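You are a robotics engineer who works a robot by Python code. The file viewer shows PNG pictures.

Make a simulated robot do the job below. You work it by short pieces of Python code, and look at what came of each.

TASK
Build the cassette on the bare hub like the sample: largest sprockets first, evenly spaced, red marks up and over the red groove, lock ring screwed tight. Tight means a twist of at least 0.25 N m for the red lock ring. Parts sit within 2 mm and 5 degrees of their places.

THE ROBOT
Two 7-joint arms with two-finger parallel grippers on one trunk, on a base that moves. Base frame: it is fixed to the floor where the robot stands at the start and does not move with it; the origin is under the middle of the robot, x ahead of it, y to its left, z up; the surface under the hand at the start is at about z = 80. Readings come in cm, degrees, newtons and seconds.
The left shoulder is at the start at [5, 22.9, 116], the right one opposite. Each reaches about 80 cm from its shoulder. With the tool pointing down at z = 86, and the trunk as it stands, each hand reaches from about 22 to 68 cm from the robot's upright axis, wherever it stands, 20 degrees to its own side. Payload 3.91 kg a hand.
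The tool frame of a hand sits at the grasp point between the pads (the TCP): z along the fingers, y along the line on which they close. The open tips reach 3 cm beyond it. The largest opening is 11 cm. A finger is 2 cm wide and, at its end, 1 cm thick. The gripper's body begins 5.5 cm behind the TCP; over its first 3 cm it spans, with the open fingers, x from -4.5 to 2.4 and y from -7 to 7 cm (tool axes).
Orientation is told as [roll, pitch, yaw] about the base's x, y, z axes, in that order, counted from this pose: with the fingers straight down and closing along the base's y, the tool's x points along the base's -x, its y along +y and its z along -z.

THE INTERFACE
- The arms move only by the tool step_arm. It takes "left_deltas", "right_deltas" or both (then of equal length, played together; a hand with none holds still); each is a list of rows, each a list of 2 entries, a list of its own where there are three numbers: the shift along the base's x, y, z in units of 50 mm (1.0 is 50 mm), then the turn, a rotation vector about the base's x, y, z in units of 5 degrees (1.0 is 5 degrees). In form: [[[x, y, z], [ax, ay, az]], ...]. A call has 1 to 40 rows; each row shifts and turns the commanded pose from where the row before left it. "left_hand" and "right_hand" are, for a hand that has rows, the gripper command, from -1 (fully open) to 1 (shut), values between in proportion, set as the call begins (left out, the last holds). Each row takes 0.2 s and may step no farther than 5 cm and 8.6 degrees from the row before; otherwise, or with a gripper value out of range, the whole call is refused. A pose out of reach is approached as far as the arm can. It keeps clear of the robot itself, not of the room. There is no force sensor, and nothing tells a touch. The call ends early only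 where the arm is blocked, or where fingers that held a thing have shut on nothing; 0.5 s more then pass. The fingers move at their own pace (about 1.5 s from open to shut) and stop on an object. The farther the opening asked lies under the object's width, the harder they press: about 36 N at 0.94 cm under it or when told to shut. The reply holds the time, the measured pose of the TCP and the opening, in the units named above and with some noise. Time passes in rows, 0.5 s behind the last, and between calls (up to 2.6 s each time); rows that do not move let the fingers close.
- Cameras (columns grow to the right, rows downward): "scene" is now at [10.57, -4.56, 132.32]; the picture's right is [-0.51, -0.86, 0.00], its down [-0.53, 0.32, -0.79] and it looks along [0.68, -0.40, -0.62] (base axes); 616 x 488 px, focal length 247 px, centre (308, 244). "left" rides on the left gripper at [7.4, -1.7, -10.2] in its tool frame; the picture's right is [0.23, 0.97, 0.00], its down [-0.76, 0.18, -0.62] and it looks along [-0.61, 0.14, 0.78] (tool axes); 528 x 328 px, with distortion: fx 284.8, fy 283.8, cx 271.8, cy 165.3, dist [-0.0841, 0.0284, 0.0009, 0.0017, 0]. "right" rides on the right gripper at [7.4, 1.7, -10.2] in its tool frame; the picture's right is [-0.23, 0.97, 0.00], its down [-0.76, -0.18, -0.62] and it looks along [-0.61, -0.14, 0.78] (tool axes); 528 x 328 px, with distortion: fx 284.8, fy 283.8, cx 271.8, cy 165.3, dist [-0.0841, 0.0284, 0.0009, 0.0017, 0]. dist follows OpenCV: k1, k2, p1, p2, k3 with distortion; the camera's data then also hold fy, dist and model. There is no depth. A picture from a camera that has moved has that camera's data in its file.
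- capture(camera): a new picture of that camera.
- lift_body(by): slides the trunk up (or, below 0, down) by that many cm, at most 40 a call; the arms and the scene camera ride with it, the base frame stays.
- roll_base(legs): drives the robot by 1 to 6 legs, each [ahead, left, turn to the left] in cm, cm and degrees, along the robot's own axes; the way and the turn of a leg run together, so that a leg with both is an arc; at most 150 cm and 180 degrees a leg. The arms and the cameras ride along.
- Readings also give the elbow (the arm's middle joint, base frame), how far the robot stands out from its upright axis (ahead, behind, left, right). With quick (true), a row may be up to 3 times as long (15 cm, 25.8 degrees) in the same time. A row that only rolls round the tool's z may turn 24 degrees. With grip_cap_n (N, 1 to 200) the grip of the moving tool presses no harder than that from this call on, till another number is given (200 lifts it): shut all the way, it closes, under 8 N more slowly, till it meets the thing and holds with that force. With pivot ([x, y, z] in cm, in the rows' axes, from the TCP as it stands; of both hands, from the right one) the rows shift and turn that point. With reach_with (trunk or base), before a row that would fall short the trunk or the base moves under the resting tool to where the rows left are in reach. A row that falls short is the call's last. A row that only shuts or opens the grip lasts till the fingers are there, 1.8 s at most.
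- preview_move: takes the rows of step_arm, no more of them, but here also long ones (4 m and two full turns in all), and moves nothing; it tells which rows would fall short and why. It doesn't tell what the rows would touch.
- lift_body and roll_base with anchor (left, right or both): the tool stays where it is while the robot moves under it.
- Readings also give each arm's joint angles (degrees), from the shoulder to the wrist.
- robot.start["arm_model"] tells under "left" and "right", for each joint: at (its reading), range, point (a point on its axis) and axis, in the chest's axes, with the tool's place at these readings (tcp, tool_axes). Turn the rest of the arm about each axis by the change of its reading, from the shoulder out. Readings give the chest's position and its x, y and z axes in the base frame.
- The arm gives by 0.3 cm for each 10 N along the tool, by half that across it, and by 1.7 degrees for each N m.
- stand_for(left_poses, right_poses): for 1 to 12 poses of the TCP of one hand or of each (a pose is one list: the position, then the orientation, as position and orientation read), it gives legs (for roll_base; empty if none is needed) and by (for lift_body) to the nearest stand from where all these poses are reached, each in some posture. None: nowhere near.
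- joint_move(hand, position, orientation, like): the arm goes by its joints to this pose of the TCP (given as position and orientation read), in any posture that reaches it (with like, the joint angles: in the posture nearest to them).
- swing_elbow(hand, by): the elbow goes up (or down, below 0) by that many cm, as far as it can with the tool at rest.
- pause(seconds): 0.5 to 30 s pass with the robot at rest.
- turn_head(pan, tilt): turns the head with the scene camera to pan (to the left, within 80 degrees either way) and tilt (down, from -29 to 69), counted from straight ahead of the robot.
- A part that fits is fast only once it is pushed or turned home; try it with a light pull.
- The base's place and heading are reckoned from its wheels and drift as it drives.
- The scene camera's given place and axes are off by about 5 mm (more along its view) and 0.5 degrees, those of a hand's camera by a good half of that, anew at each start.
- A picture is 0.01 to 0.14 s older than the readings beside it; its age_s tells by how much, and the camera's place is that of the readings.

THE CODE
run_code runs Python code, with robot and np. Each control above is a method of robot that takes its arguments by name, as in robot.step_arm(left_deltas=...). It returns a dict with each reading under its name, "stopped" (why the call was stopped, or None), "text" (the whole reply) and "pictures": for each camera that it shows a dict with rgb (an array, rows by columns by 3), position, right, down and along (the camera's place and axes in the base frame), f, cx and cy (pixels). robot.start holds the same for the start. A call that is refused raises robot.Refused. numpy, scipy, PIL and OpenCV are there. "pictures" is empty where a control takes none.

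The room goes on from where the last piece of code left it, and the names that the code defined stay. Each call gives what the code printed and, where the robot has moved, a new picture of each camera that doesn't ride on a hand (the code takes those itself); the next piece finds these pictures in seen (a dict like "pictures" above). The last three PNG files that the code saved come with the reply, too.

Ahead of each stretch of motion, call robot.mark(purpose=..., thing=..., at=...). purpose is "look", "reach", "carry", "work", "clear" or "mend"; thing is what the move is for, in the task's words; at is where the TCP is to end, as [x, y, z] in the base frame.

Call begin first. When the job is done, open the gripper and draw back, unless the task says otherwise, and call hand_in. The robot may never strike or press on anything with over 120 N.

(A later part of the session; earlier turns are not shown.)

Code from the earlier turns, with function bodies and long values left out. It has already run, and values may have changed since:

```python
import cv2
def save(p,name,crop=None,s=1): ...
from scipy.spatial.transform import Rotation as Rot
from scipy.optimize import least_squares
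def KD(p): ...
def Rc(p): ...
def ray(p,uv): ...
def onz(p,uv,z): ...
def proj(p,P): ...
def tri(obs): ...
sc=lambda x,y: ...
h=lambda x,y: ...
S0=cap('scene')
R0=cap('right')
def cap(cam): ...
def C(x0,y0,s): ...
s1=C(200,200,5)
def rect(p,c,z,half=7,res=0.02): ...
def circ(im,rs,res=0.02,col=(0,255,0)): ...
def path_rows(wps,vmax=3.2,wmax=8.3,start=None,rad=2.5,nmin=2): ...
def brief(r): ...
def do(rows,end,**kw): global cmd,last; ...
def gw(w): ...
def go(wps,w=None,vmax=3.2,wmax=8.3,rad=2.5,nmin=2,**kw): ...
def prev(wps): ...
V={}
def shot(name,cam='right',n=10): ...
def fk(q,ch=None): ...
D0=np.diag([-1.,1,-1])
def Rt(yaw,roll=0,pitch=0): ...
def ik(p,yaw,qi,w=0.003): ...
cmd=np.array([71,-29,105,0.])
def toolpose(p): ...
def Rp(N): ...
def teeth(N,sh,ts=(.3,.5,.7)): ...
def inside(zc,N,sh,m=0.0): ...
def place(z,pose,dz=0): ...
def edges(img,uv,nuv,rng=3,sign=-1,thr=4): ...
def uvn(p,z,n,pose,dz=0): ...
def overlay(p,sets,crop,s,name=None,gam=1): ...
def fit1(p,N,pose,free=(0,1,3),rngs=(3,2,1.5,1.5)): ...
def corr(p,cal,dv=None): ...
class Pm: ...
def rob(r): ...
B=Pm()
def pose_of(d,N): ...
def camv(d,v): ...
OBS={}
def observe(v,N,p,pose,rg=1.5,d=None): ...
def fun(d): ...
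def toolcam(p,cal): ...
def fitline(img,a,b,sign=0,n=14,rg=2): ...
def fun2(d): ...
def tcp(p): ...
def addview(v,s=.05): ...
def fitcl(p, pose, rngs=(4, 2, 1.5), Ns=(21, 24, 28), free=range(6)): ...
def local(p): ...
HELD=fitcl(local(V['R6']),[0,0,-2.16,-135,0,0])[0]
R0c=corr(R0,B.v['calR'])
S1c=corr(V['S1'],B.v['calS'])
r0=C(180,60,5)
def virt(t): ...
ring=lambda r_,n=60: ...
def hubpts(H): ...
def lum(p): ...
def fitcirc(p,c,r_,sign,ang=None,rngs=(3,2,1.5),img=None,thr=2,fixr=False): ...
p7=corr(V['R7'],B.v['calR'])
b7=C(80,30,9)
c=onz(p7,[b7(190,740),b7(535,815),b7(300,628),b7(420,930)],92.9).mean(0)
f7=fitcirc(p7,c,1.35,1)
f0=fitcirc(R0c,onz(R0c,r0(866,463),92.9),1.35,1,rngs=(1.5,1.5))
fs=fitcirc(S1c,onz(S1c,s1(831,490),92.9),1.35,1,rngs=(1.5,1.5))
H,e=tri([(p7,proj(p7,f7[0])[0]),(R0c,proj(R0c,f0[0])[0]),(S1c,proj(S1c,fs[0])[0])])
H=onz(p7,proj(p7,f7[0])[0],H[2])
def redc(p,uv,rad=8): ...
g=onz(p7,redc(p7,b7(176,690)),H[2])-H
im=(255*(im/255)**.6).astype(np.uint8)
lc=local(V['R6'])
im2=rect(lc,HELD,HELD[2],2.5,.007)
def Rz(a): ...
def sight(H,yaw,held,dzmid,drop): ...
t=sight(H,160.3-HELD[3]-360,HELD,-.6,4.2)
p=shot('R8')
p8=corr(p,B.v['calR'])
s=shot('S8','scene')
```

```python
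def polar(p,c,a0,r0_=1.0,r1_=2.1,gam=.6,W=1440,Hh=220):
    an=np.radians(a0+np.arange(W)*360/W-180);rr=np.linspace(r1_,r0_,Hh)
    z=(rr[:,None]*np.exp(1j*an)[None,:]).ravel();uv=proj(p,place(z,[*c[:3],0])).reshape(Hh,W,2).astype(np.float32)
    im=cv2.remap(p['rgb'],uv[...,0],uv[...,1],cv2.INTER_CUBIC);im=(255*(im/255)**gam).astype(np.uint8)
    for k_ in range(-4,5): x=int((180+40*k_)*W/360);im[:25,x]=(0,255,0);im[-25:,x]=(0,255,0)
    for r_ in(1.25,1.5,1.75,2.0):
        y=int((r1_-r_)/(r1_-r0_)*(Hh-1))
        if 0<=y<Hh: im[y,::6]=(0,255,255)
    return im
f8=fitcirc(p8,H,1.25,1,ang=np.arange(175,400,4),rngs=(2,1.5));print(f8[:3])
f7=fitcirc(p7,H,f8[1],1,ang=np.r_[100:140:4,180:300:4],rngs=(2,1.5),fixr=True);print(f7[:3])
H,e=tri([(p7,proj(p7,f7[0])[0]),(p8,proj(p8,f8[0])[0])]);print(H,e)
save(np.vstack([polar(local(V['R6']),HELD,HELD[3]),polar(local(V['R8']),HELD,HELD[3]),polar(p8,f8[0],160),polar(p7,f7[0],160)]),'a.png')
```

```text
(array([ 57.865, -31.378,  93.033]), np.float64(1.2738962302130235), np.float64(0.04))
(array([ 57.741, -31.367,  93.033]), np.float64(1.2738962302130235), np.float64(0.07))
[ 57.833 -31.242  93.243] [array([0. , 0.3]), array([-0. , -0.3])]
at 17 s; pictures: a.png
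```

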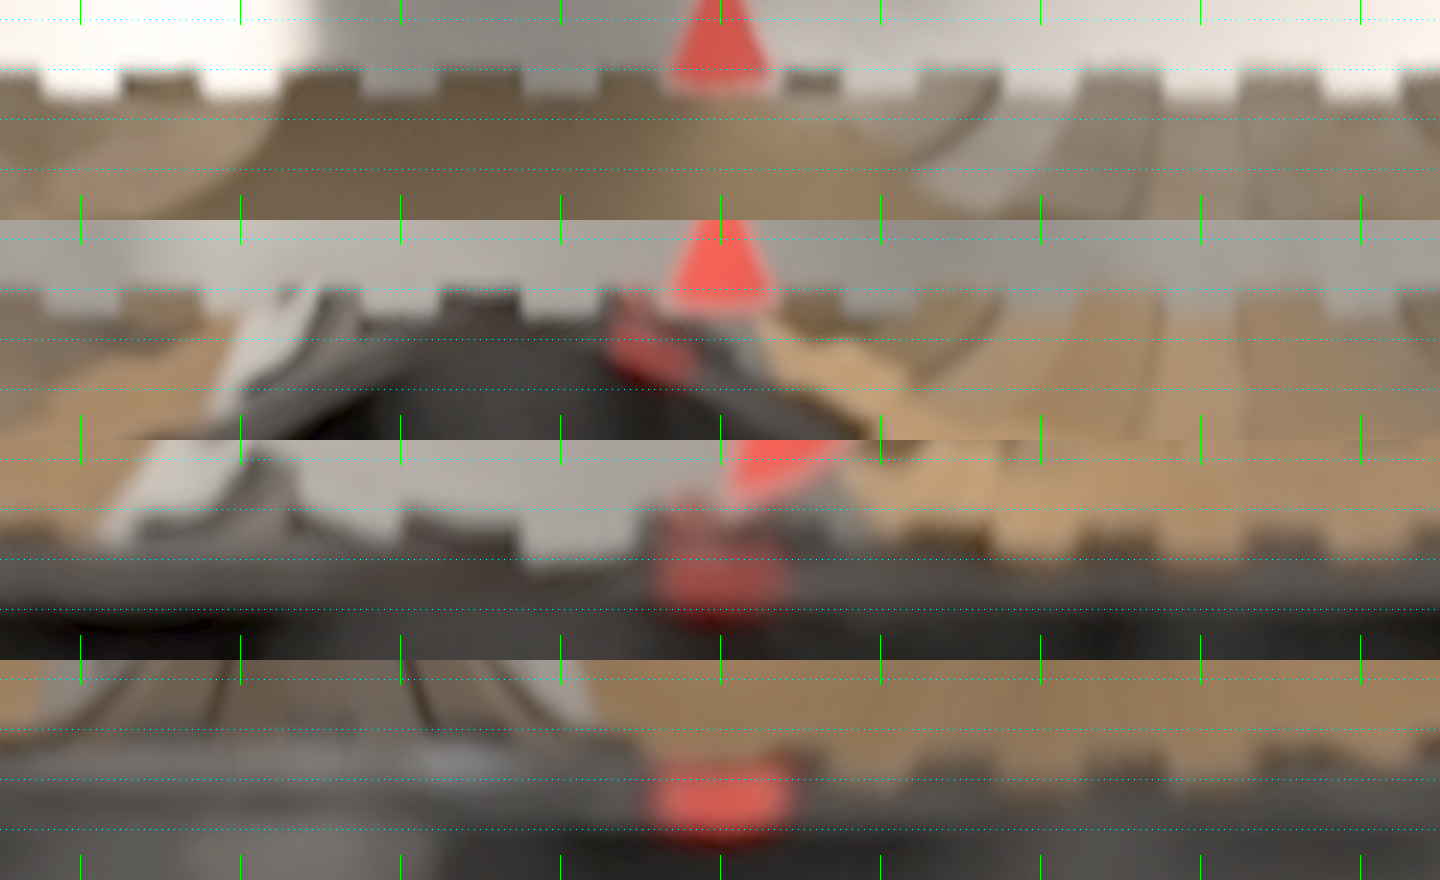

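```python
V['R0']=R0;V['S0']=S0
addview('R7',.07);addview('R8',.07)
B.add('dvR0',np.zeros(6),[.2,.2,.06,.04,.04,.2]);B.add('bR0',[.1],.15)
B.add('dvS0',np.zeros(6),[.2,.2,.03,.04,.04,.2]);B.add('bS0',[0],.15)
for v in('R2','R3','R4','R7','R8'): B.sig['dv'+v][3:]=.08
for v,N in(('R0',18),('R0',13),('S0',13),('S0',15),('R7',18)):
    pc=camv(B.v,v);f=fit1(pc,N,pose_of(B.v,N),rngs=(2,1.5,1.5));print(v,N,f,pose_of(B.v,N));observe(v,N,pc,f[0])
# circles
CI={}
def addc(v,name,c,r_,sign,ang=None,rngs=(3,2,1.5),ch=None,thr=2,fixr=False):
    pc=camv(B.v,v);img=None if ch is None else V[v]['f32']@np.array(ch,float)
    f=fitcirc(pc,c,r_,sign,ang,rngs,img,thr,fixr);CI[v,name]=f[3];print(v,name,f[:3],len(f[3]));return f
CI['R8','rim']=f8[3];CI['R7','rim']=f7[3];CI['R0','rim']=f0[3];CI['S1','rim']=fs[3]
for v in('R0','R7'): addc(v,'lock',[48.54,-47.86,81.1],2.0,-1,ch=[1,-1,0])
addc('R7','fl1',[*H[:2],89.1],2.95,-1,np.arange(60,200,4),ch=[0,0,1])
addc('R7','fl0',[*H[:2],83],2.95,-1,np.arange(60,150,4),ch=[0,0,1],rngs=(5,3,1.5),fixr=True)
addc('R0','fl1',[*H[:2],89.1],2.95,-1,np.r_[60:150:4,225:320:4],ch=[0,0,1])
addc('R0','fl0',[*H[:2],83],2.95,-1,np.r_[100:300:4],ch=[0,0,1])
addc('S1','fl1',[*H[:2],89.1],2.95,-1,np.r_[-10:90:4,180:280:4],ch=[0,0,1])
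addc('S1','fl0',[*H[:2],83],2.95,-1,np.r_[20:240:4],ch=[0,0,1])
save(V['R8'],'a.png',s=2)
save(np.hstack([overlay(V[v],[e for k_,e in CI.items() if k_[0]==v],cr,s_) for v,cr,s_ in(('R7',(70,30,190,190),5),('R0',(320,95,380,175),10),('S1',(342,275,386,355),10))]),'b.png')
```

```text
R0 18 (array([ 70.981, -34.8  ,  81.732, -10.005]), np.float64(0.18), np.float64(0.12), np.int64(105)) [ 71.055 -34.891  81.732  -9.861]
R0 13 (array([ 75.106, -25.903,  82.089,  -0.584]), np.float64(0.12), np.float64(0.09), np.int64(78)) [ 75.163 -26.012  82.089  -0.601]
S0 13 (array([ 75.158, -26.339,  82.089,  -2.727]), np.float64(0.04), np.float64(0.16), np.int64(77)) [ 75.163 -26.012  82.089  -0.601]
S0 15 (array([ 85.636, -29.423,  81.867, -12.927]), np.float64(0.29), np.float64(0.47), np.int64(68)) [ 85.329 -29.382  81.867  -7.844]
R7 18 (array([ 70.827, -35.061,  81.732,  -9.917]), np.float64(-0.06), np.float64(0.27), np.int64(37)) [ 71.055 -34.891  81.732  -9.861]
R0 lock (array([ 48.529, -47.832,  81.1  ]), np.float64(1.9915077500957739), np.float64(0.07)) 72
R7 lock (array([ 48.487, -47.93 ,  81.1  ]), np.float64(1.9631385168398816), np.float64(0.13)) 68
R7 fl1 (array([ 57.989, -31.781,  89.1  ]), np.float64(3.456073360875719), np.float64(0.22)) 23
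R7 fl0 (array([ 57.243, -31.917,  83.   ]), 2.95, np.float64(0.05)) 21
R0 fl1 (array([ 58.118, -31.107,  89.1  ]), np.float64(3.053101536593771), np.float64(0.09)) 47
R0 fl0 (array([ 58.733, -30.973,  83.   ]), np.float64(3.0189448972451376), np.float64(0.06)) 50
S1 fl1 (array([ 58.064, -31.315,  89.1  ]), np.float64(2.9978050602365154), np.float64(0.13)) 48
S1 fl0 (array([ 58.586, -31.956,  83.   ]), np.float64(2.9939315740081867), np.float64(0.1)) 55
at 17 s; pictures: a.png, b.png
```

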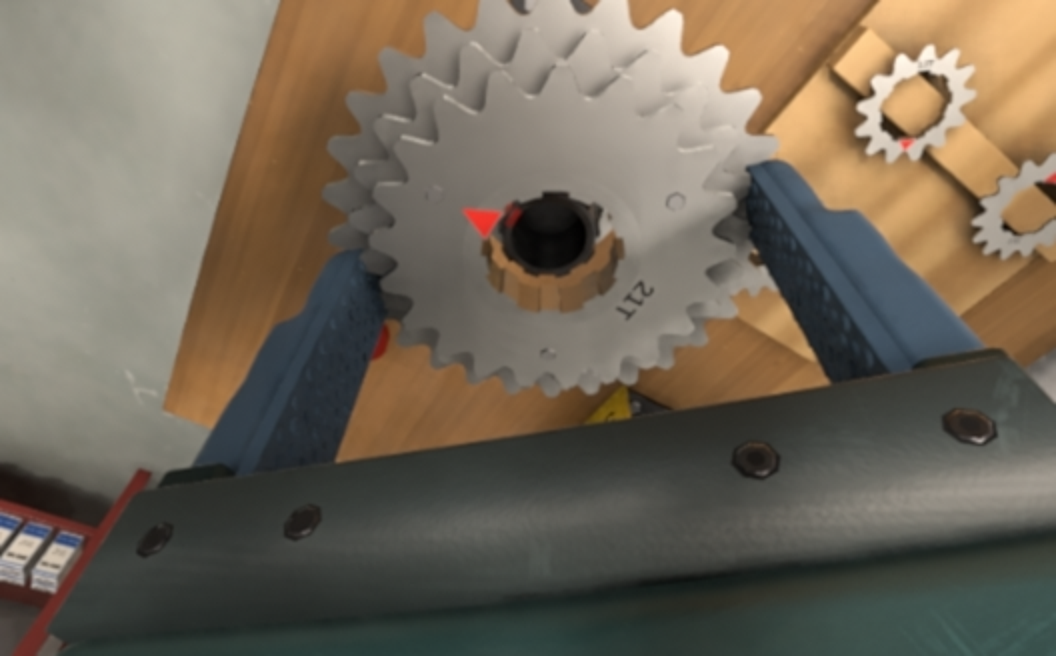

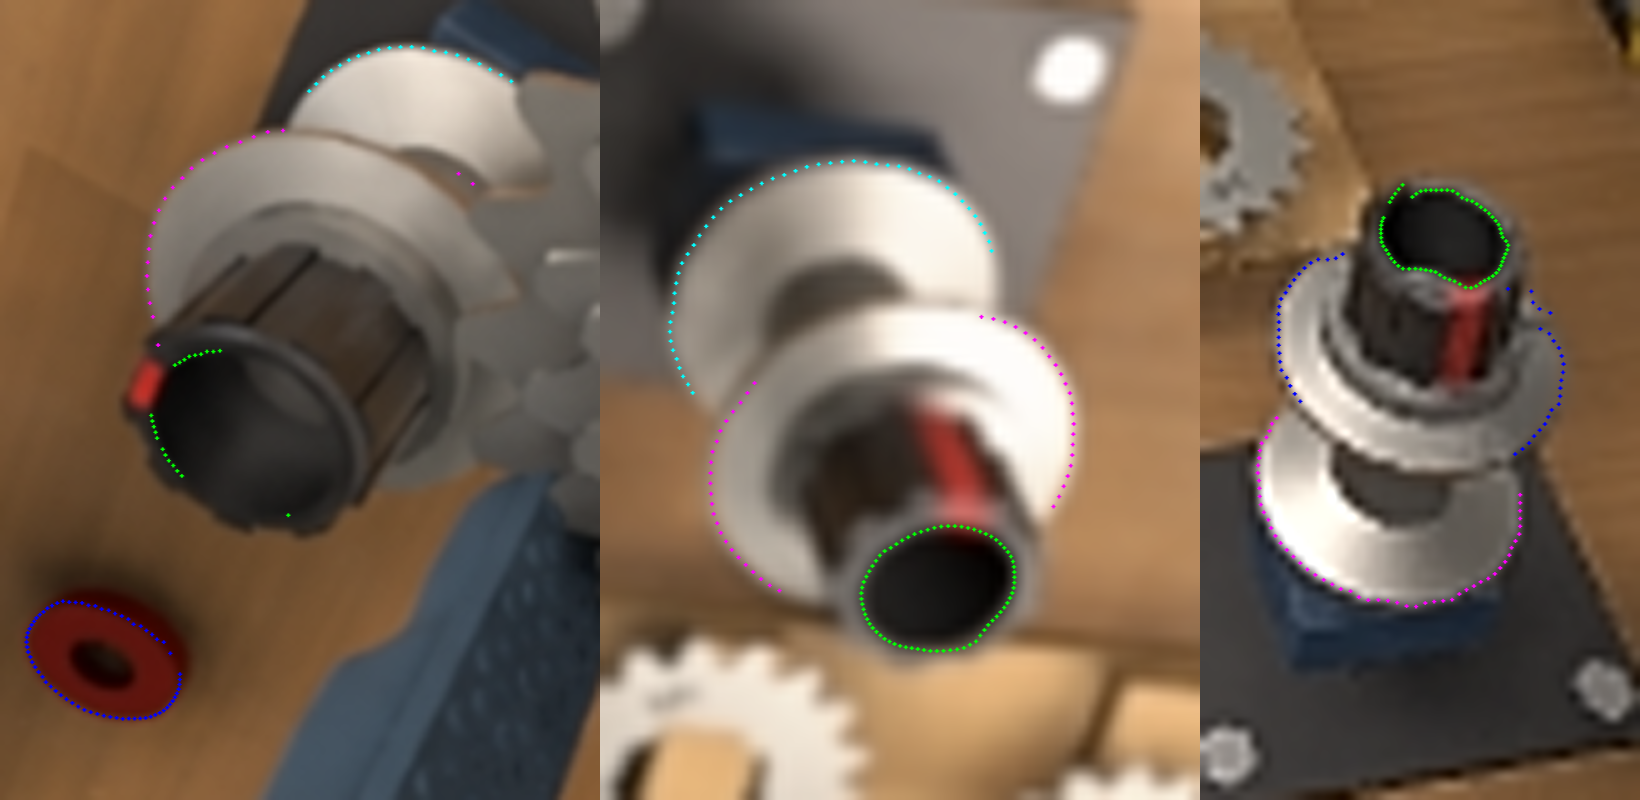

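```python
for k_ in(('S0',13),('S0',15)): OBS.pop(k_,None)
for k_ in('dvS0','bS0'): B.v.pop(k_,None)
for v,N in(('R8',13),('R8',15),('R7',15)):
    pc=camv(B.v,v);f=fit1(pc,N,pose_of(B.v,N),rngs=(3,2,1.5,1.5));print(v,N,f,pose_of(B.v,N));observe(v,N,pc,f[0],1.25)
addc('R7','fl1',[*H[:2],89.5],3.0,-1,np.r_[85:175:4,-62:-38:4],ch=[0,0,1],fixr=True)
addc('R7','rim',H,1.27,1,np.r_[-50:25:4,100:140:4,180:260:4],fixr=True,rngs=(1.5,1.25))
addc('R0','rim',H,1.25,1,np.r_[195:485:5],rngs=(1.5,1.25))
addc('S1','rim',H,1.25,1,np.r_[195:485:5],rngs=(1.5,1.25))
addc('S1','lock',[48.54,-47.86,81.1],2.0,-1,np.r_[-60:20:5],ch=[1,-1,0]);CI.pop(('S1','lock'))
B.add('H',H);B.add('fl',[89.5,84.2,3.0]);B.add('rim',[1.27]);B.add('lock',[48.5,-47.9,81.1,1.98])
for k_ in CI: B.add('cb%s%s'%k_,[0],.02)
def cdef(d,n):
    if n=='rim': return d['H'],d['rim'][0]
    if n=='lock': return d['lock'][:3],d['lock'][3]
    return np.r_[d['H'][:2],d['fl'][0 if n=='fl1' else 1]],d['fl'][2]
def fun3(d):
    r=[fun2(d)]
    for (v,n),e in CI.items():
        pc=camv(d,v);c,r_=cdef(d,n);X=onz(pc,e,c[2]);px=np.linalg.norm(c-pc['position'])/pc['f']
        r.append(rob((np.linalg.norm(X[:,:2]-c[:2],axis=1)-r_-d['cb'+v+n])/px/.4))
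    return np.concatenate(r)
B.solve(fun3)
for k_ in B.v:
    if k_[0]!='b' and k_[:2]!='cb':print(k_,B.v[k_],B.sd[k_])
```

```text
R8 13 (array([ 75.149, -26.098,  82.089,  -0.601]), np.float64(0.17), np.float64(0.11), np.int64(78)) [ 75.163 -26.012  82.089  -0.601]
R8 15 (array([ 85.318, -29.452,  81.867,  -7.812]), np.float64(0.12), np.float64(0.16), np.int64(54)) [ 85.329 -29.382  81.867  -7.844]
R7 15 (array([ 85.243, -29.49 ,  81.867,  -7.006]), np.float64(0.09), np.float64(0.11), np.int64(43)) [ 85.329 -29.382  81.867  -7.844]
R7 fl1 (array([ 57.746, -31.373,  89.5  ]), 3.0, np.float64(0.13)) 29
R7 rim (array([ 57.84 , -31.216,  93.243]), 1.27, np.float64(0.1)) 31
R0 rim (array([ 57.667, -31.243,  93.243]), np.float64(1.1860862948860162), np.float64(0.06)) 58
S1 rim (array([ 57.749, -30.955,  93.243]), np.float64(1.238201940084323), np.float64(0.06)) 57
S1 lock (array([ 48.491, -47.702,  81.1  ]), np.float64(2.057719722906737), np.float64(0.02)) 16
calR [-0.182  0.011  0.491 -0.129 -0.125 -0.037] [0.018 0.078 0.097 0.042 0.061 0.081]
calL [ 0.213 -0.102 -0.091 -0.188  0.416 -0.076] [0.073 0.111 0.135 0.097 0.102 0.095]
calS [ 0.162 -0.143 -0.328  0.268 -0.423 -0.379] [0.132 0.139 0.127 0.086 0.115 0.106]
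dvR1 [-0.016  0.008  0.015  0.013  0.003 -0.005] [0.023 0.023 0.023 0.027 0.026 0.026]
dvR2 [ 0.05  -0.04  -0.008 -0.124  0.021 -0.032] [0.033 0.037 0.032 0.053 0.051 0.033]
dvR3 [-0.041 -0.006  0.059 -0.006  0.049 -0.009] [0.038 0.039 0.037 0.048 0.054 0.04 ]
dvL1 [-0.001  0.001  0.     0.003 -0.001  0.003] [0.025 0.025 0.025 0.03  0.03  0.03 ]
dvS1 [-0.    -0.     0.001 -0.001 -0.001  0.002] [0.025 0.025 0.025 0.03  0.03  0.03 ]
sh [0.298 0.35  0.432 0.12  1.01 ] [0.013 0.001 0.006 0.001 0.003]
pitch [0.501] [0.003]
ph [12.715  5.162] [0.102 0.1  ]
p18 [ 70.995 -34.929  81.76   -9.846] [0.039 0.03  0.133 0.103]
p13 [ 75.107 -26.051  82.105  -0.604] [0.039 0.03  0.134 0.11 ]
p15 [ 85.288 -29.414  81.844  -7.784] [0.049 0.038 0.134 0.103]
p21 [ 83.394 -17.167  82.816  -1.274] [0.049 0.039 0.135 0.102]
ztip [2.931] [0.121]
fw [0.939] [0.024]
dvR4 [-0.07  -0.11  -0.053  0.029  0.019  0.156] [0.039 0.04  0.04  0.045 0.048 0.04 ]
dvR7 [ 0.129  0.031 -0.049  0.009 -0.032  0.016] [0.04  0.039 0.035 0.055 0.056 0.045]
dvR8 [ 0.038  0.051 -0.06  -0.049 -0.025 -0.055] [0.033 0.042 0.04  0.061 0.053 0.041]
dvR0 [ 0.096 -0.052 -0.033 -0.005 -0.001 -0.077] [0.066 0.074 0.048 0.036 0.034 0.055]
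H [ 57.888 -31.295  93.   ] [0.036 0.036 0.129]
fl [89.468 84.463  2.964] [0.131 0.135 0.011]
rim [1.249] [0.011]
lock [ 48.611 -47.935  80.988   1.982] [0.054 0.059 0.14  0.016]
at 17 s; pictures: none, as the robot has not moved
```

```python
SH=B.v['sh'];H=B.v['H'].copy();GA=160.45
HELD=np.mean([fitcl(local(V[v]),HELD)[0] for v in('R5','R6','R7','R8')],0);print(HELD)
def over(held,ztop,yaw):
    q=np.r_[H[:2],ztop]-Rz(yaw)@np.array(held[:3]);return np.r_[q,yaw]
YW=GA-HELD[3]-.15-360
t=over(HELD,H[2]+1.2+.35,YW);print(t)
off=np.array([.08,-.12,.05,.1])
go([t-off+[0,0,1.2,0],t-off],vmax=1.0,rad=.8)
p=shot('R9');print(tcp(p),tcp(p)[0]-cmd)
p9=corr(p,B.v['calR'])
overlay(p,[proj(p9,place(ring(1.25),[*H,0]))],(220,80,330,170),11,'b.png',.7);save(p,'a.png',s=2)
```

```text
[   0.073   -0.037   -2.269 -135.033   -0.061    0.171]
[ 57.89  -31.213  96.818 -64.667]
t 19.2 cmd [ 57.81  -31.093  96.768 -64.767] pos [57.92, -30.86, 96.73] ori [0.1, -0.1, -64.7] w 9.74 q [79.3, 79.8, -79.1, 130.9, -91.2, 91.5, -64.4] chest [25.17, -0.03, 115.99] stopped None
(array([ 57.892, -30.901,  96.742, -64.71 ]), array([0.117, 0.035])) [ 0.082  0.192 -0.026  0.057]
at 19 s; pictures: scene, b.png, a.png
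```

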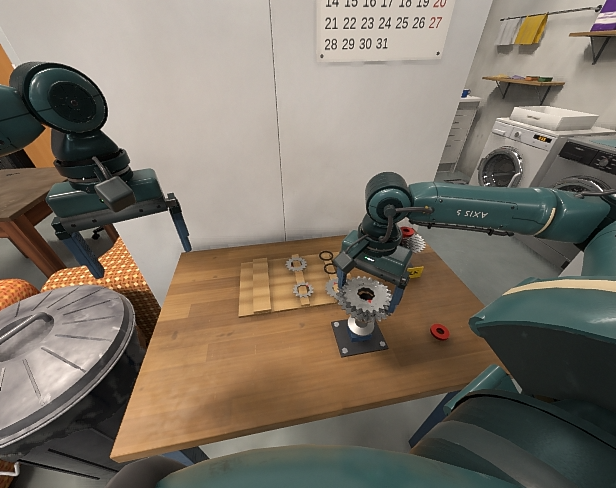

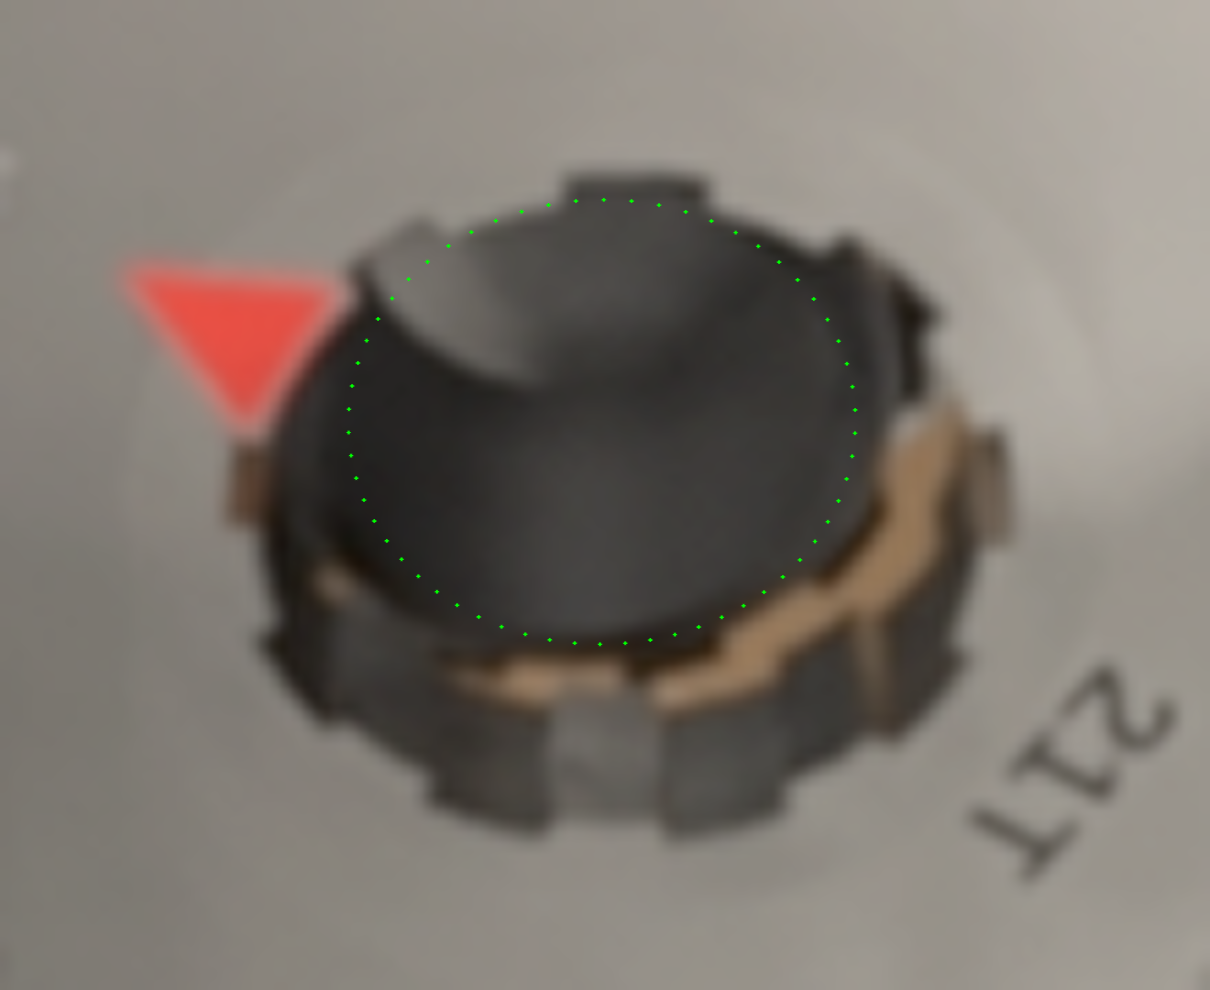

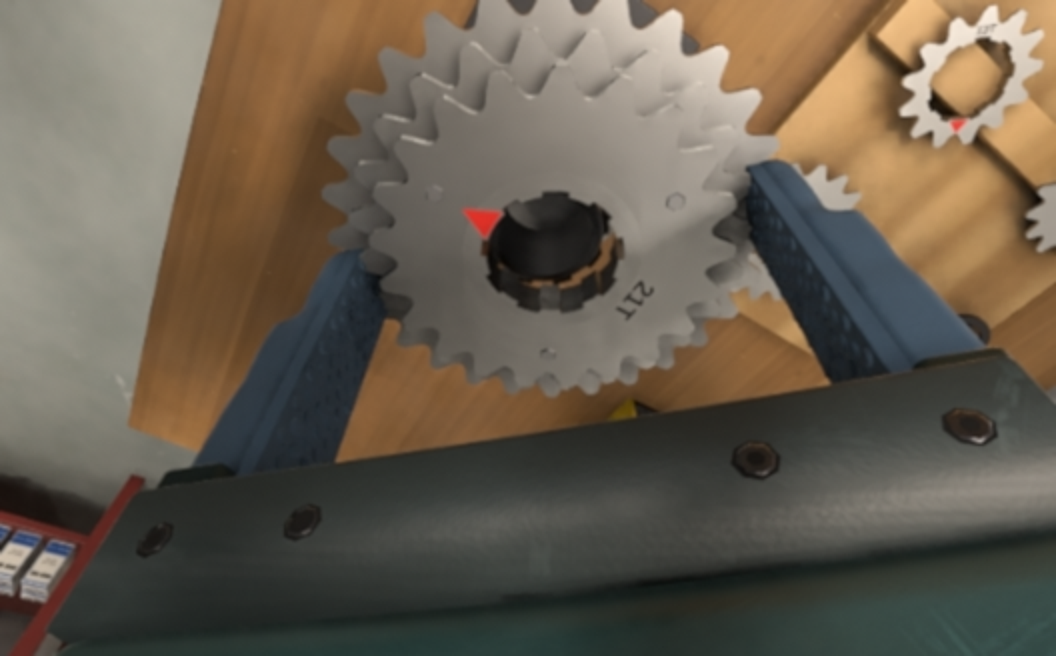

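```python
p=shot('R10');print(tcp(p),tcp(p)[0]-cmd,p['age_s'])
p10=corr(p,B.v['calR'])
for v in('R9','R10'):
    pc=corr(V[v],B.v['calR']);print(fit1(pc,13,B.v['p13'])[0]-B.v['p13'])
    print(fitcirc(pc,H,1.27,1,np.r_[175:235:4],fixr=True,thr=1)[:3])
def hubsil(r0_,r1_):
    z=[];n=[];k=[]
    for i in range(9):
        for a in(-6,-2,2,6):
            e=np.exp(1j*np.radians(40*i+a));z.append(r0_*e);n.append(e);k.append(0)
        for a in(-4,0,4):
            e=np.exp(1j*np.radians(40*i+20+a+(2.5 if i==0 else -2.5 if i==8 else 0)));z.append(r1_*e);n.append(e);k.append(1)
    return np.array(z),np.array(n),np.array(k)
im=overlay(p,[proj(p10,place(ring(1.25),[*H,0]))],(230,85,320,165),9,gam=.45)
im2=overlay(V['R8'],[proj(camv(B.v,'R8'),place(ring(1.25),[*H,0])),proj(camv(B.v,'R8'),place(hubsil(1.57,1.71)[0],[*H,GA],-.17))],(230,85,320,165),9,gam=.45)
save(np.hstack([im,im2]),'a.png')
```

```text
(array([ 57.892, -30.901,  96.742, -64.71 ]), array([0.117, 0.035])) [ 0.082  0.192 -0.026  0.057] 0.034
[-0.144  0.093  0.     0.018]
(array([ 57.791, -31.57 ,  93.   ]), 1.27, np.float64(0.27))
[-0.144  0.094  0.     0.017]
(array([ 57.794, -31.576,  93.   ]), 1.27, np.float64(0.3))
at 19 s; pictures: a.png
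```

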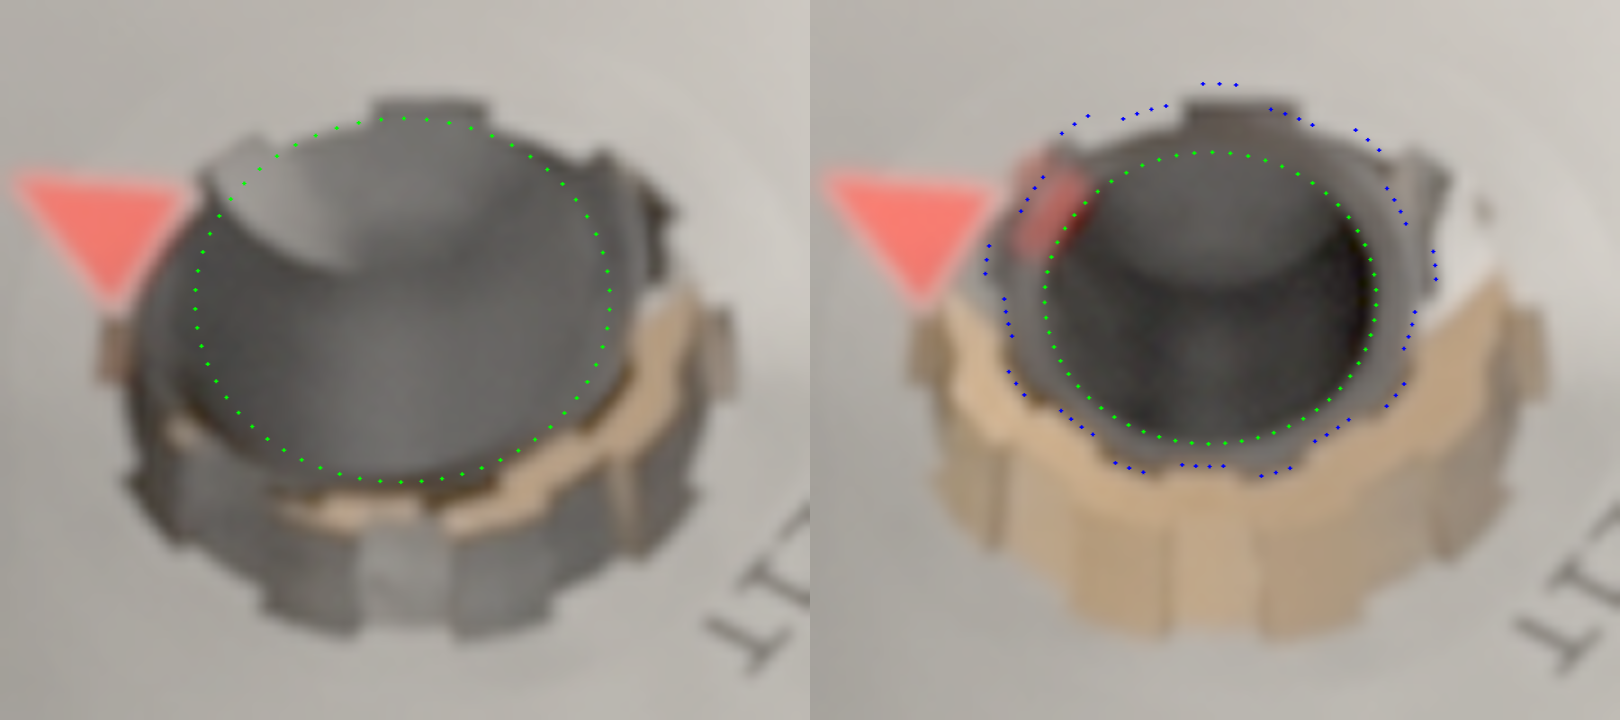

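```python
def hubmodel(hs):
    r0_,r1_,hw=hs[0],hs[1],hs[3]
    z,n,k=hubsil(r0_,r1_);z=list(z);n=list(n)
    for i in range(1,9):
        for sg in(1,-1):
            e=np.exp(1j*np.radians(40*i+sg*hw))
            for _ in range(2): z.append((r0_+r1_)/2*e);n.append(-sg*1j*e)
    return np.array(z),np.array(n)
HS=np.array([1.57,1.71,-.17,11.])
def hubobs(v,pc,span=62,rg=1.5,sign=1,ch=(1,0,0),mask=None):
    z,n=hubmodel(HS);d=H[:2]-pc['position'][:2];far=np.angle(d@[1,1j])
    rel=np.angle(z*np.exp(1j*(np.radians(GA)-far)),deg=True);sel=(rel>-span)&(rel<span) if np.isscalar(span) else (rel>span[0])&(rel<span[1])
    sel&=np.real(n*np.exp(1j*(np.radians(GA)-far)))>-.3
    uv,m=uvn(pc,z,n,[*H,GA],HS[2]);e,ok,b=edges(V[v]['f32']@np.array(ch,float),uv,m,rg,sign,3)
    return e,m,ok&sel
pc=camv(B.v,'R8');e,m,ok=hubobs('R8',pc)
s=least_squares(lambda x:((proj(pc,place(hubmodel([x[0],x[1],x[2],x[3]])[0],[*H,x[4]],x[2]))-e)*m).sum(1)[ok],[*HS,GA],loss='cauchy',f_scale=.25);print(s.x,ok.sum(),np.median(abs(s.fun)))
HS=s.x[:4].copy()
def locate(v,held,Ns=(13,),span=62,show=True,crop=(220,75,330,175),d0=None,**kw):
    dv=np.zeros(6) if d0 is None else np.r_[d0,0,0,0];cal=B.v['calR'];P=V[v]
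    rd=(np.array(P['read']['right_position'])-tcp(P)[0][:3])*.4
    for rg in(3,2,1.5,1.25):
        pc=corr(P,cal,dv);e,m,ok=hubobs(v,pc,span,rg,**kw);ob=[]
        for N in Ns:
            z,n=teeth(N,SH);uv,mm=uvn(pc,z,n,B.v['p%d'%N]);ee,o,b=edges(P['f32'][...,2],uv,mm,rg);ob.append((place(z,B.v['p%d'%N])[o],ee[o],mm[o]))
        X=place(hubmodel(HS)[0],[*H,GA],HS[2])
        def f(x):
            q=corr(P,cal,x[:6])
            return np.concatenate([rob(((proj(q,X)-e)*m).sum(1)[ok]/.35)]+[rob((((proj(q,Y)-ee)*mm).sum(1)+x[6])/.8) for Y,ee,mm in ob]+[(x[:3]-rd)/.06,x[3:6]/.06,x[6:]/.2])
        s=least_squares(f,np.r_[dv,0]);dv=s.x[:6]
    t,e2=tcp(P);pc=corr(P,cal,dv);R=Rot.from_rotvec(np.radians(dv[3:])).as_matrix()@Rt(t[3],*e2)@D0
    c=pc['position']+R@(np.array(held[:3])-local(P)['position'])
    print('dv',dv,'n',ok.sum(),'part-hub',c-H,'angle err',round((t[3]+dv[5]+held[3]-GA+180)%360-180,2))
    if show: overlay(P,[proj(pc,place(ring(1.25),[*H,0])),proj(pc,X)[ok],e[ok]],crop,10,'loc.png',.55)
    return c-H
err=locate('R9',HELD,span=(-15,75))
```

```text
[  1.599   1.73   -0.135   9.659 160.077] 30 0.02695345114557705
dv [ 0.142 -0.083  0.015 -0.038  0.01   0.019] n 21 part-hub [0.148 0.225 1.493] angle err -0.17
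at 19 s; pictures: loc.png
```

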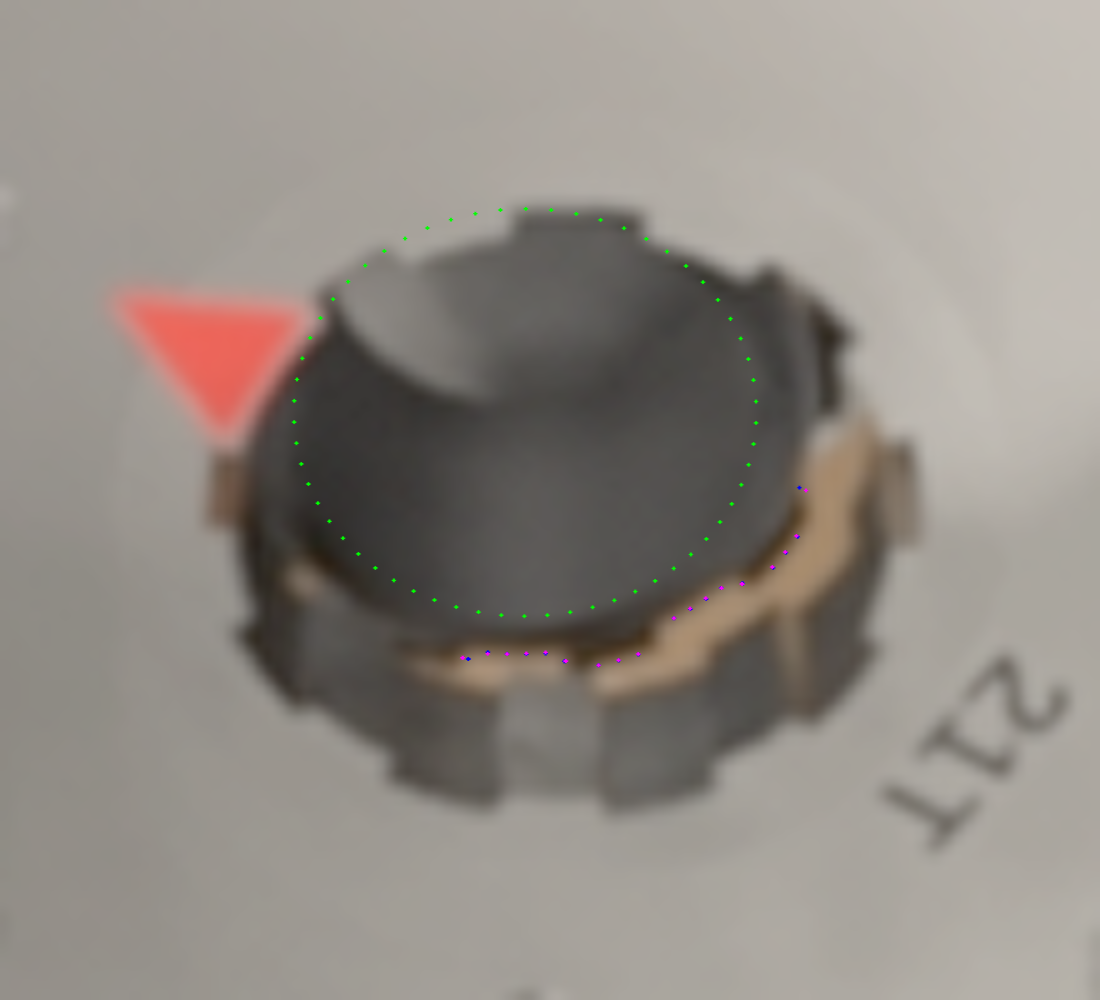

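```python
GA=160.3
go([cmd+[-err[0],-err[1],-.17,0]])
p=shot('R11');print(tcp(p),tcp(p)[0]-cmd)
err=locate('R11',HELD,span=(-30,60),d0=[.1,-.05,0])
```

```text
t 19.9 cmd [ 57.662 -31.317  96.598 -64.767] pos [57.82, -31.19, 96.59] ori [0.0, -0.1, -64.7] w 9.74 q [79.0, 80.4, -79.2, 131.0, -91.4, 91.2, -64.9] chest [25.17, -0.02, 115.99] stopped None
(array([ 57.808, -31.286,  96.604, -64.652]), array([-0.008,  0.051])) [0.147 0.031 0.005 0.115]
dv [ 0.11   0.052 -0.012 -0.01  -0.069 -0.034] n 22 part-hub [ 0.037 -0.023  1.326] angle err -0.02
at 20 s; pictures: scene, loc.png
```

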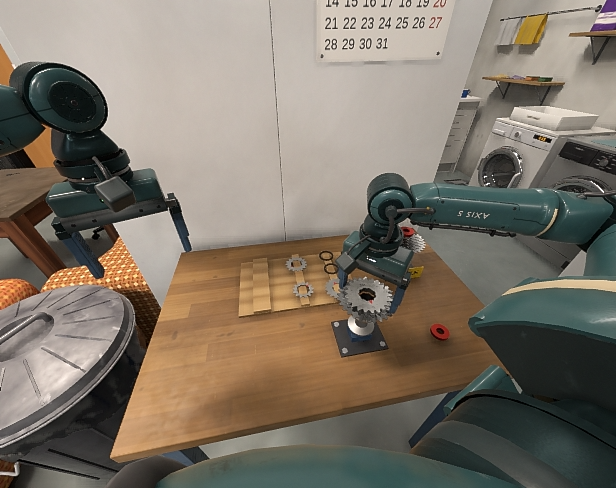

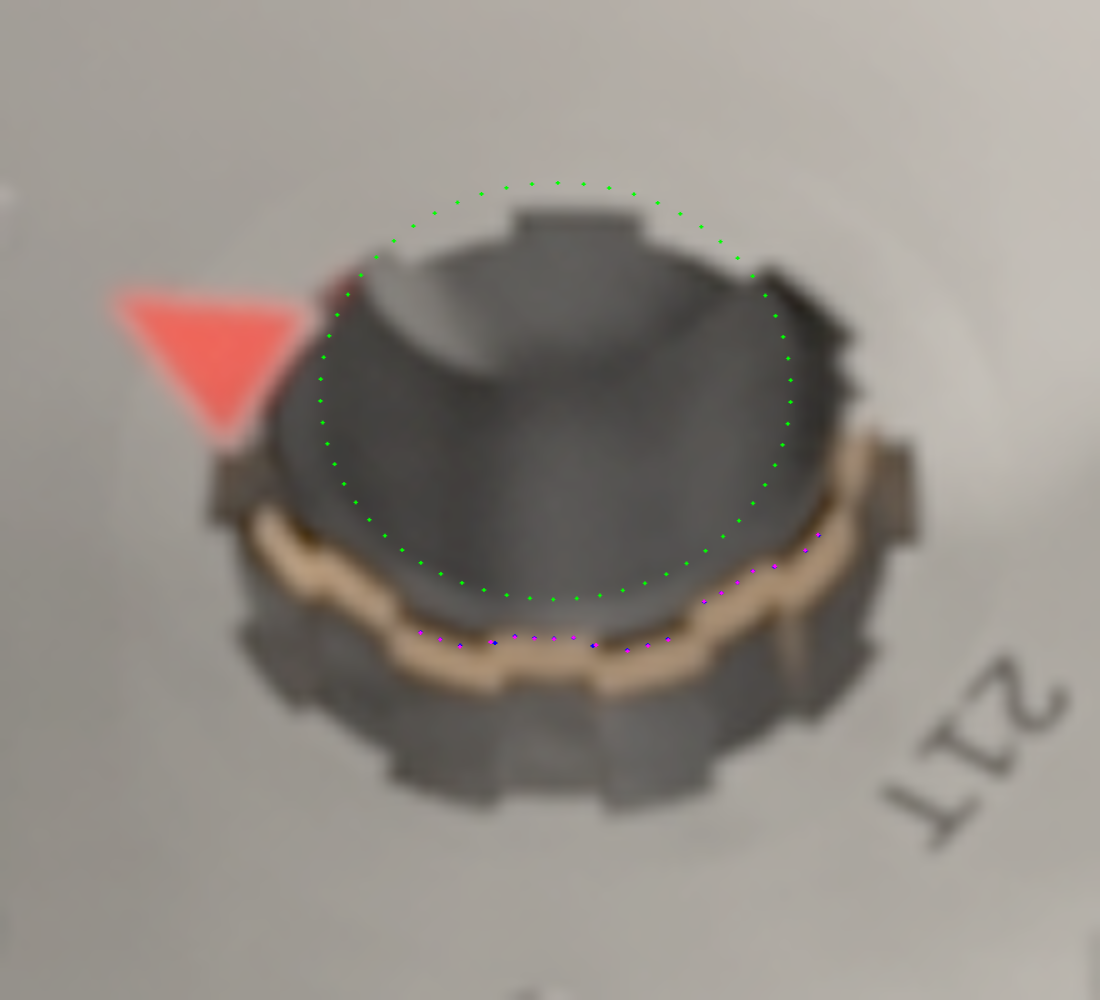

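```python
go([cmd+[-.04,.01,-.65,0]],vmax=.3)
p=shot('R12');print(tcp(p),tcp(p)[0]-cmd);print(fitcl(local(p),HELD))
overlay(p,[proj(corr(p,B.v['calR'],np.r_[.1,0,0,0,0,0]),place(ring(1.25),[*H,0]))],(220,75,330,175),10,'loc.png',.55);
```

```text
t 21.1 cmd [ 57.622 -31.307  95.948 -64.767] pos [57.78, -31.27, 95.77] ori [0.1, 0.0, -64.8] w 9.74 q [78.2, 80.6, -79.7, 131.1, -92.3, 90.1, -65.0] chest [25.14, 0.06, 115.94] stopped None
(array([ 57.684, -31.346,  96.006, -64.777]), array([0.083, 0.092])) [ 0.062 -0.039  0.057 -0.01 ]
(array([   0.065,   -0.033,   -2.262, -135.083,   -0.18 ,    0.194]), np.float64(0.15), 280)
at 21 s; pictures: scene, loc.png
```

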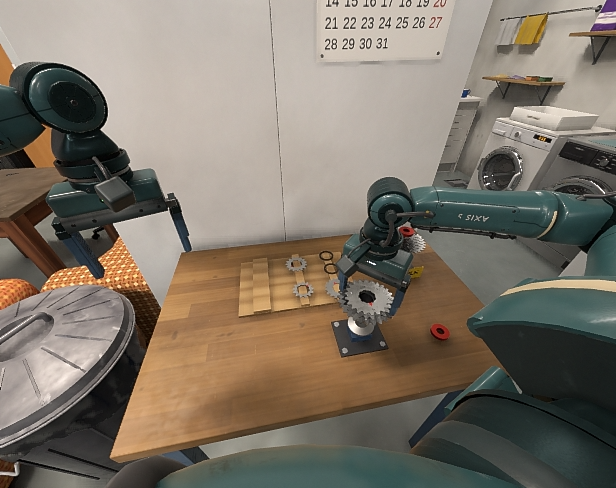

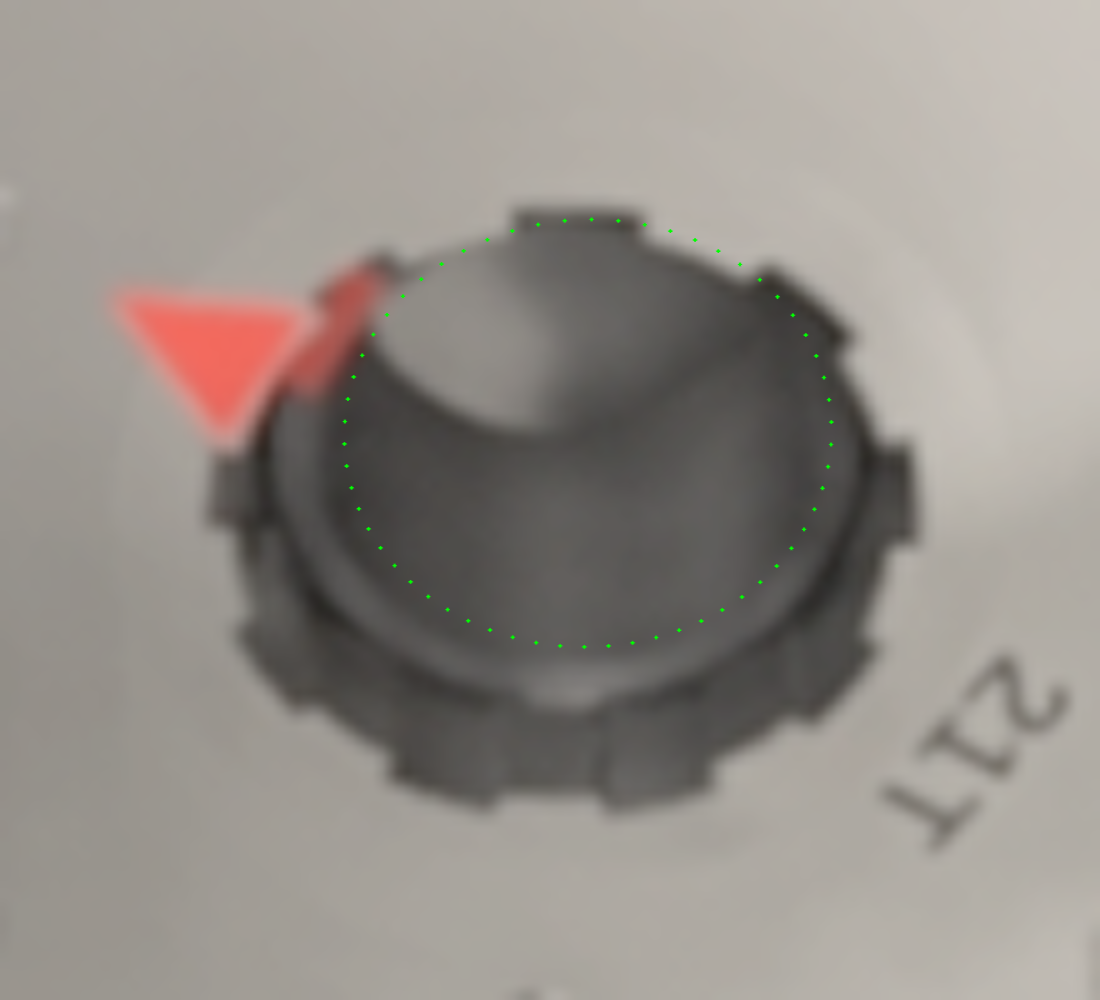

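```python
pc=camv(B.v,'R7')
for uv,r_ in ((b7(440,440),1.73),(b7(475,450),1.73),(b7(520,475),1.6),(b7(595,502),1.73),(b7(640,575),1.6),(b7(676,640),1.73)):
    s=least_squares(lambda z:np.linalg.norm(onz(pc,uv,z[0])[:2]-H[:2])-r_,[90.3]);print(s.x)
overlay(V['R7'],[proj(pc,place(hubmodel(HS)[0],[*H,GA],-2.65)),proj(pc,place(ring(2.2),[*H,GA],-2.65)),proj(pc,place(hubmodel(HS)[0],[*H,GA],HS[2]))],(90,50,180,140),11,'a.png',.7);
```

```text
[90.407]
[90.495]
[90.423]
[90.392]
[90.426]
[90.568]
at 21 s; pictures: a.png
```

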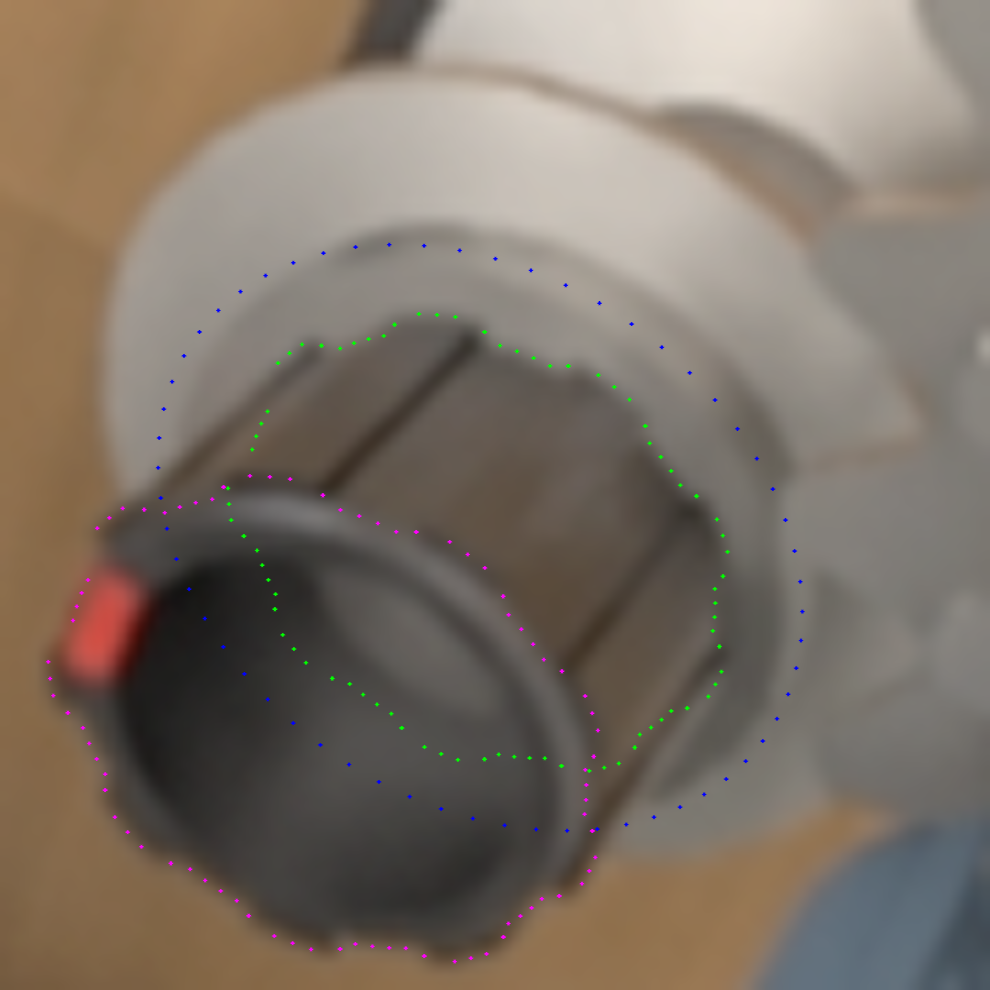

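```python
go([[cmd[0]+.03,cmd[1],93.68,cmd[3]]],vmax=.55)
p=shot('R13');print(tcp(p),tcp(p)[0]-cmd);print(fitcl(local(p),HELD))
pc=corr(p,B.v['calR'],np.r_[.1,0,0,0,0,0])
overlay(p,[proj(pc,place(ring(1.25),[*H,0]))],(220,85,330,185),10,'loc.png',.55);
def depth(v,held,h0,ang=None,sign=1):
    # height of the hub top over the part's top face, taking both as coaxial
    lc=local(V[v]);z,n=hubmodel(HS);far=np.angle((np.array(held[:2])-lc['position'][:2])@[1,1j])
    rel=np.angle(z*np.exp(1j*(np.radians(held[3])-far)),deg=True);sel=(abs(rel)<65)&(np.real(n*np.exp(1j*(np.radians(held[3])-far)))>-.3)
    x=np.array([h0,0,0.])
    ps=lambda x:[held[0]-x[1]*np.sin(far),held[1]+x[1]*np.cos(far),held[2]+x[0],held[3]+x[2]]
    for rg in(4,2,1.5):
        uv,m=uvn(lc,z,n,ps(x),HS[2]);e,ok,b=edges(lum(V[v]),uv,m,rg,sign,2);ok&=sel
        x=least_squares(lambda x:((proj(lc,place(z,ps(x),HS[2]))-e)*m).sum(1)[ok],x,loss='cauchy',f_scale=.3).x
    return x,ok.sum()
print(depth('R13',HELD,1.4))
```

```text
t 22.8 cmd [ 57.652 -31.307  93.68  -64.767] pos [57.87, -31.17, 93.75] ori [0.0, -0.1, -64.7] w 9.74 q [75.3, 80.1, -81.4, 130.6, -95.8, 87.1, -64.9] chest [25.11, 0.07, 115.95] stopped None
(array([ 57.801, -31.178,  93.722, -64.643]), array([0.09 , 0.115])) [0.149 0.129 0.042 0.124]
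(array([   0.068,   -0.034,   -2.264, -135.065,   -0.116,    0.192]), np.float64(0.14), 282)
(array([ 1.484, -0.033,  0.673]), np.int64(31))
at 23 s; pictures: scene, loc.png
```

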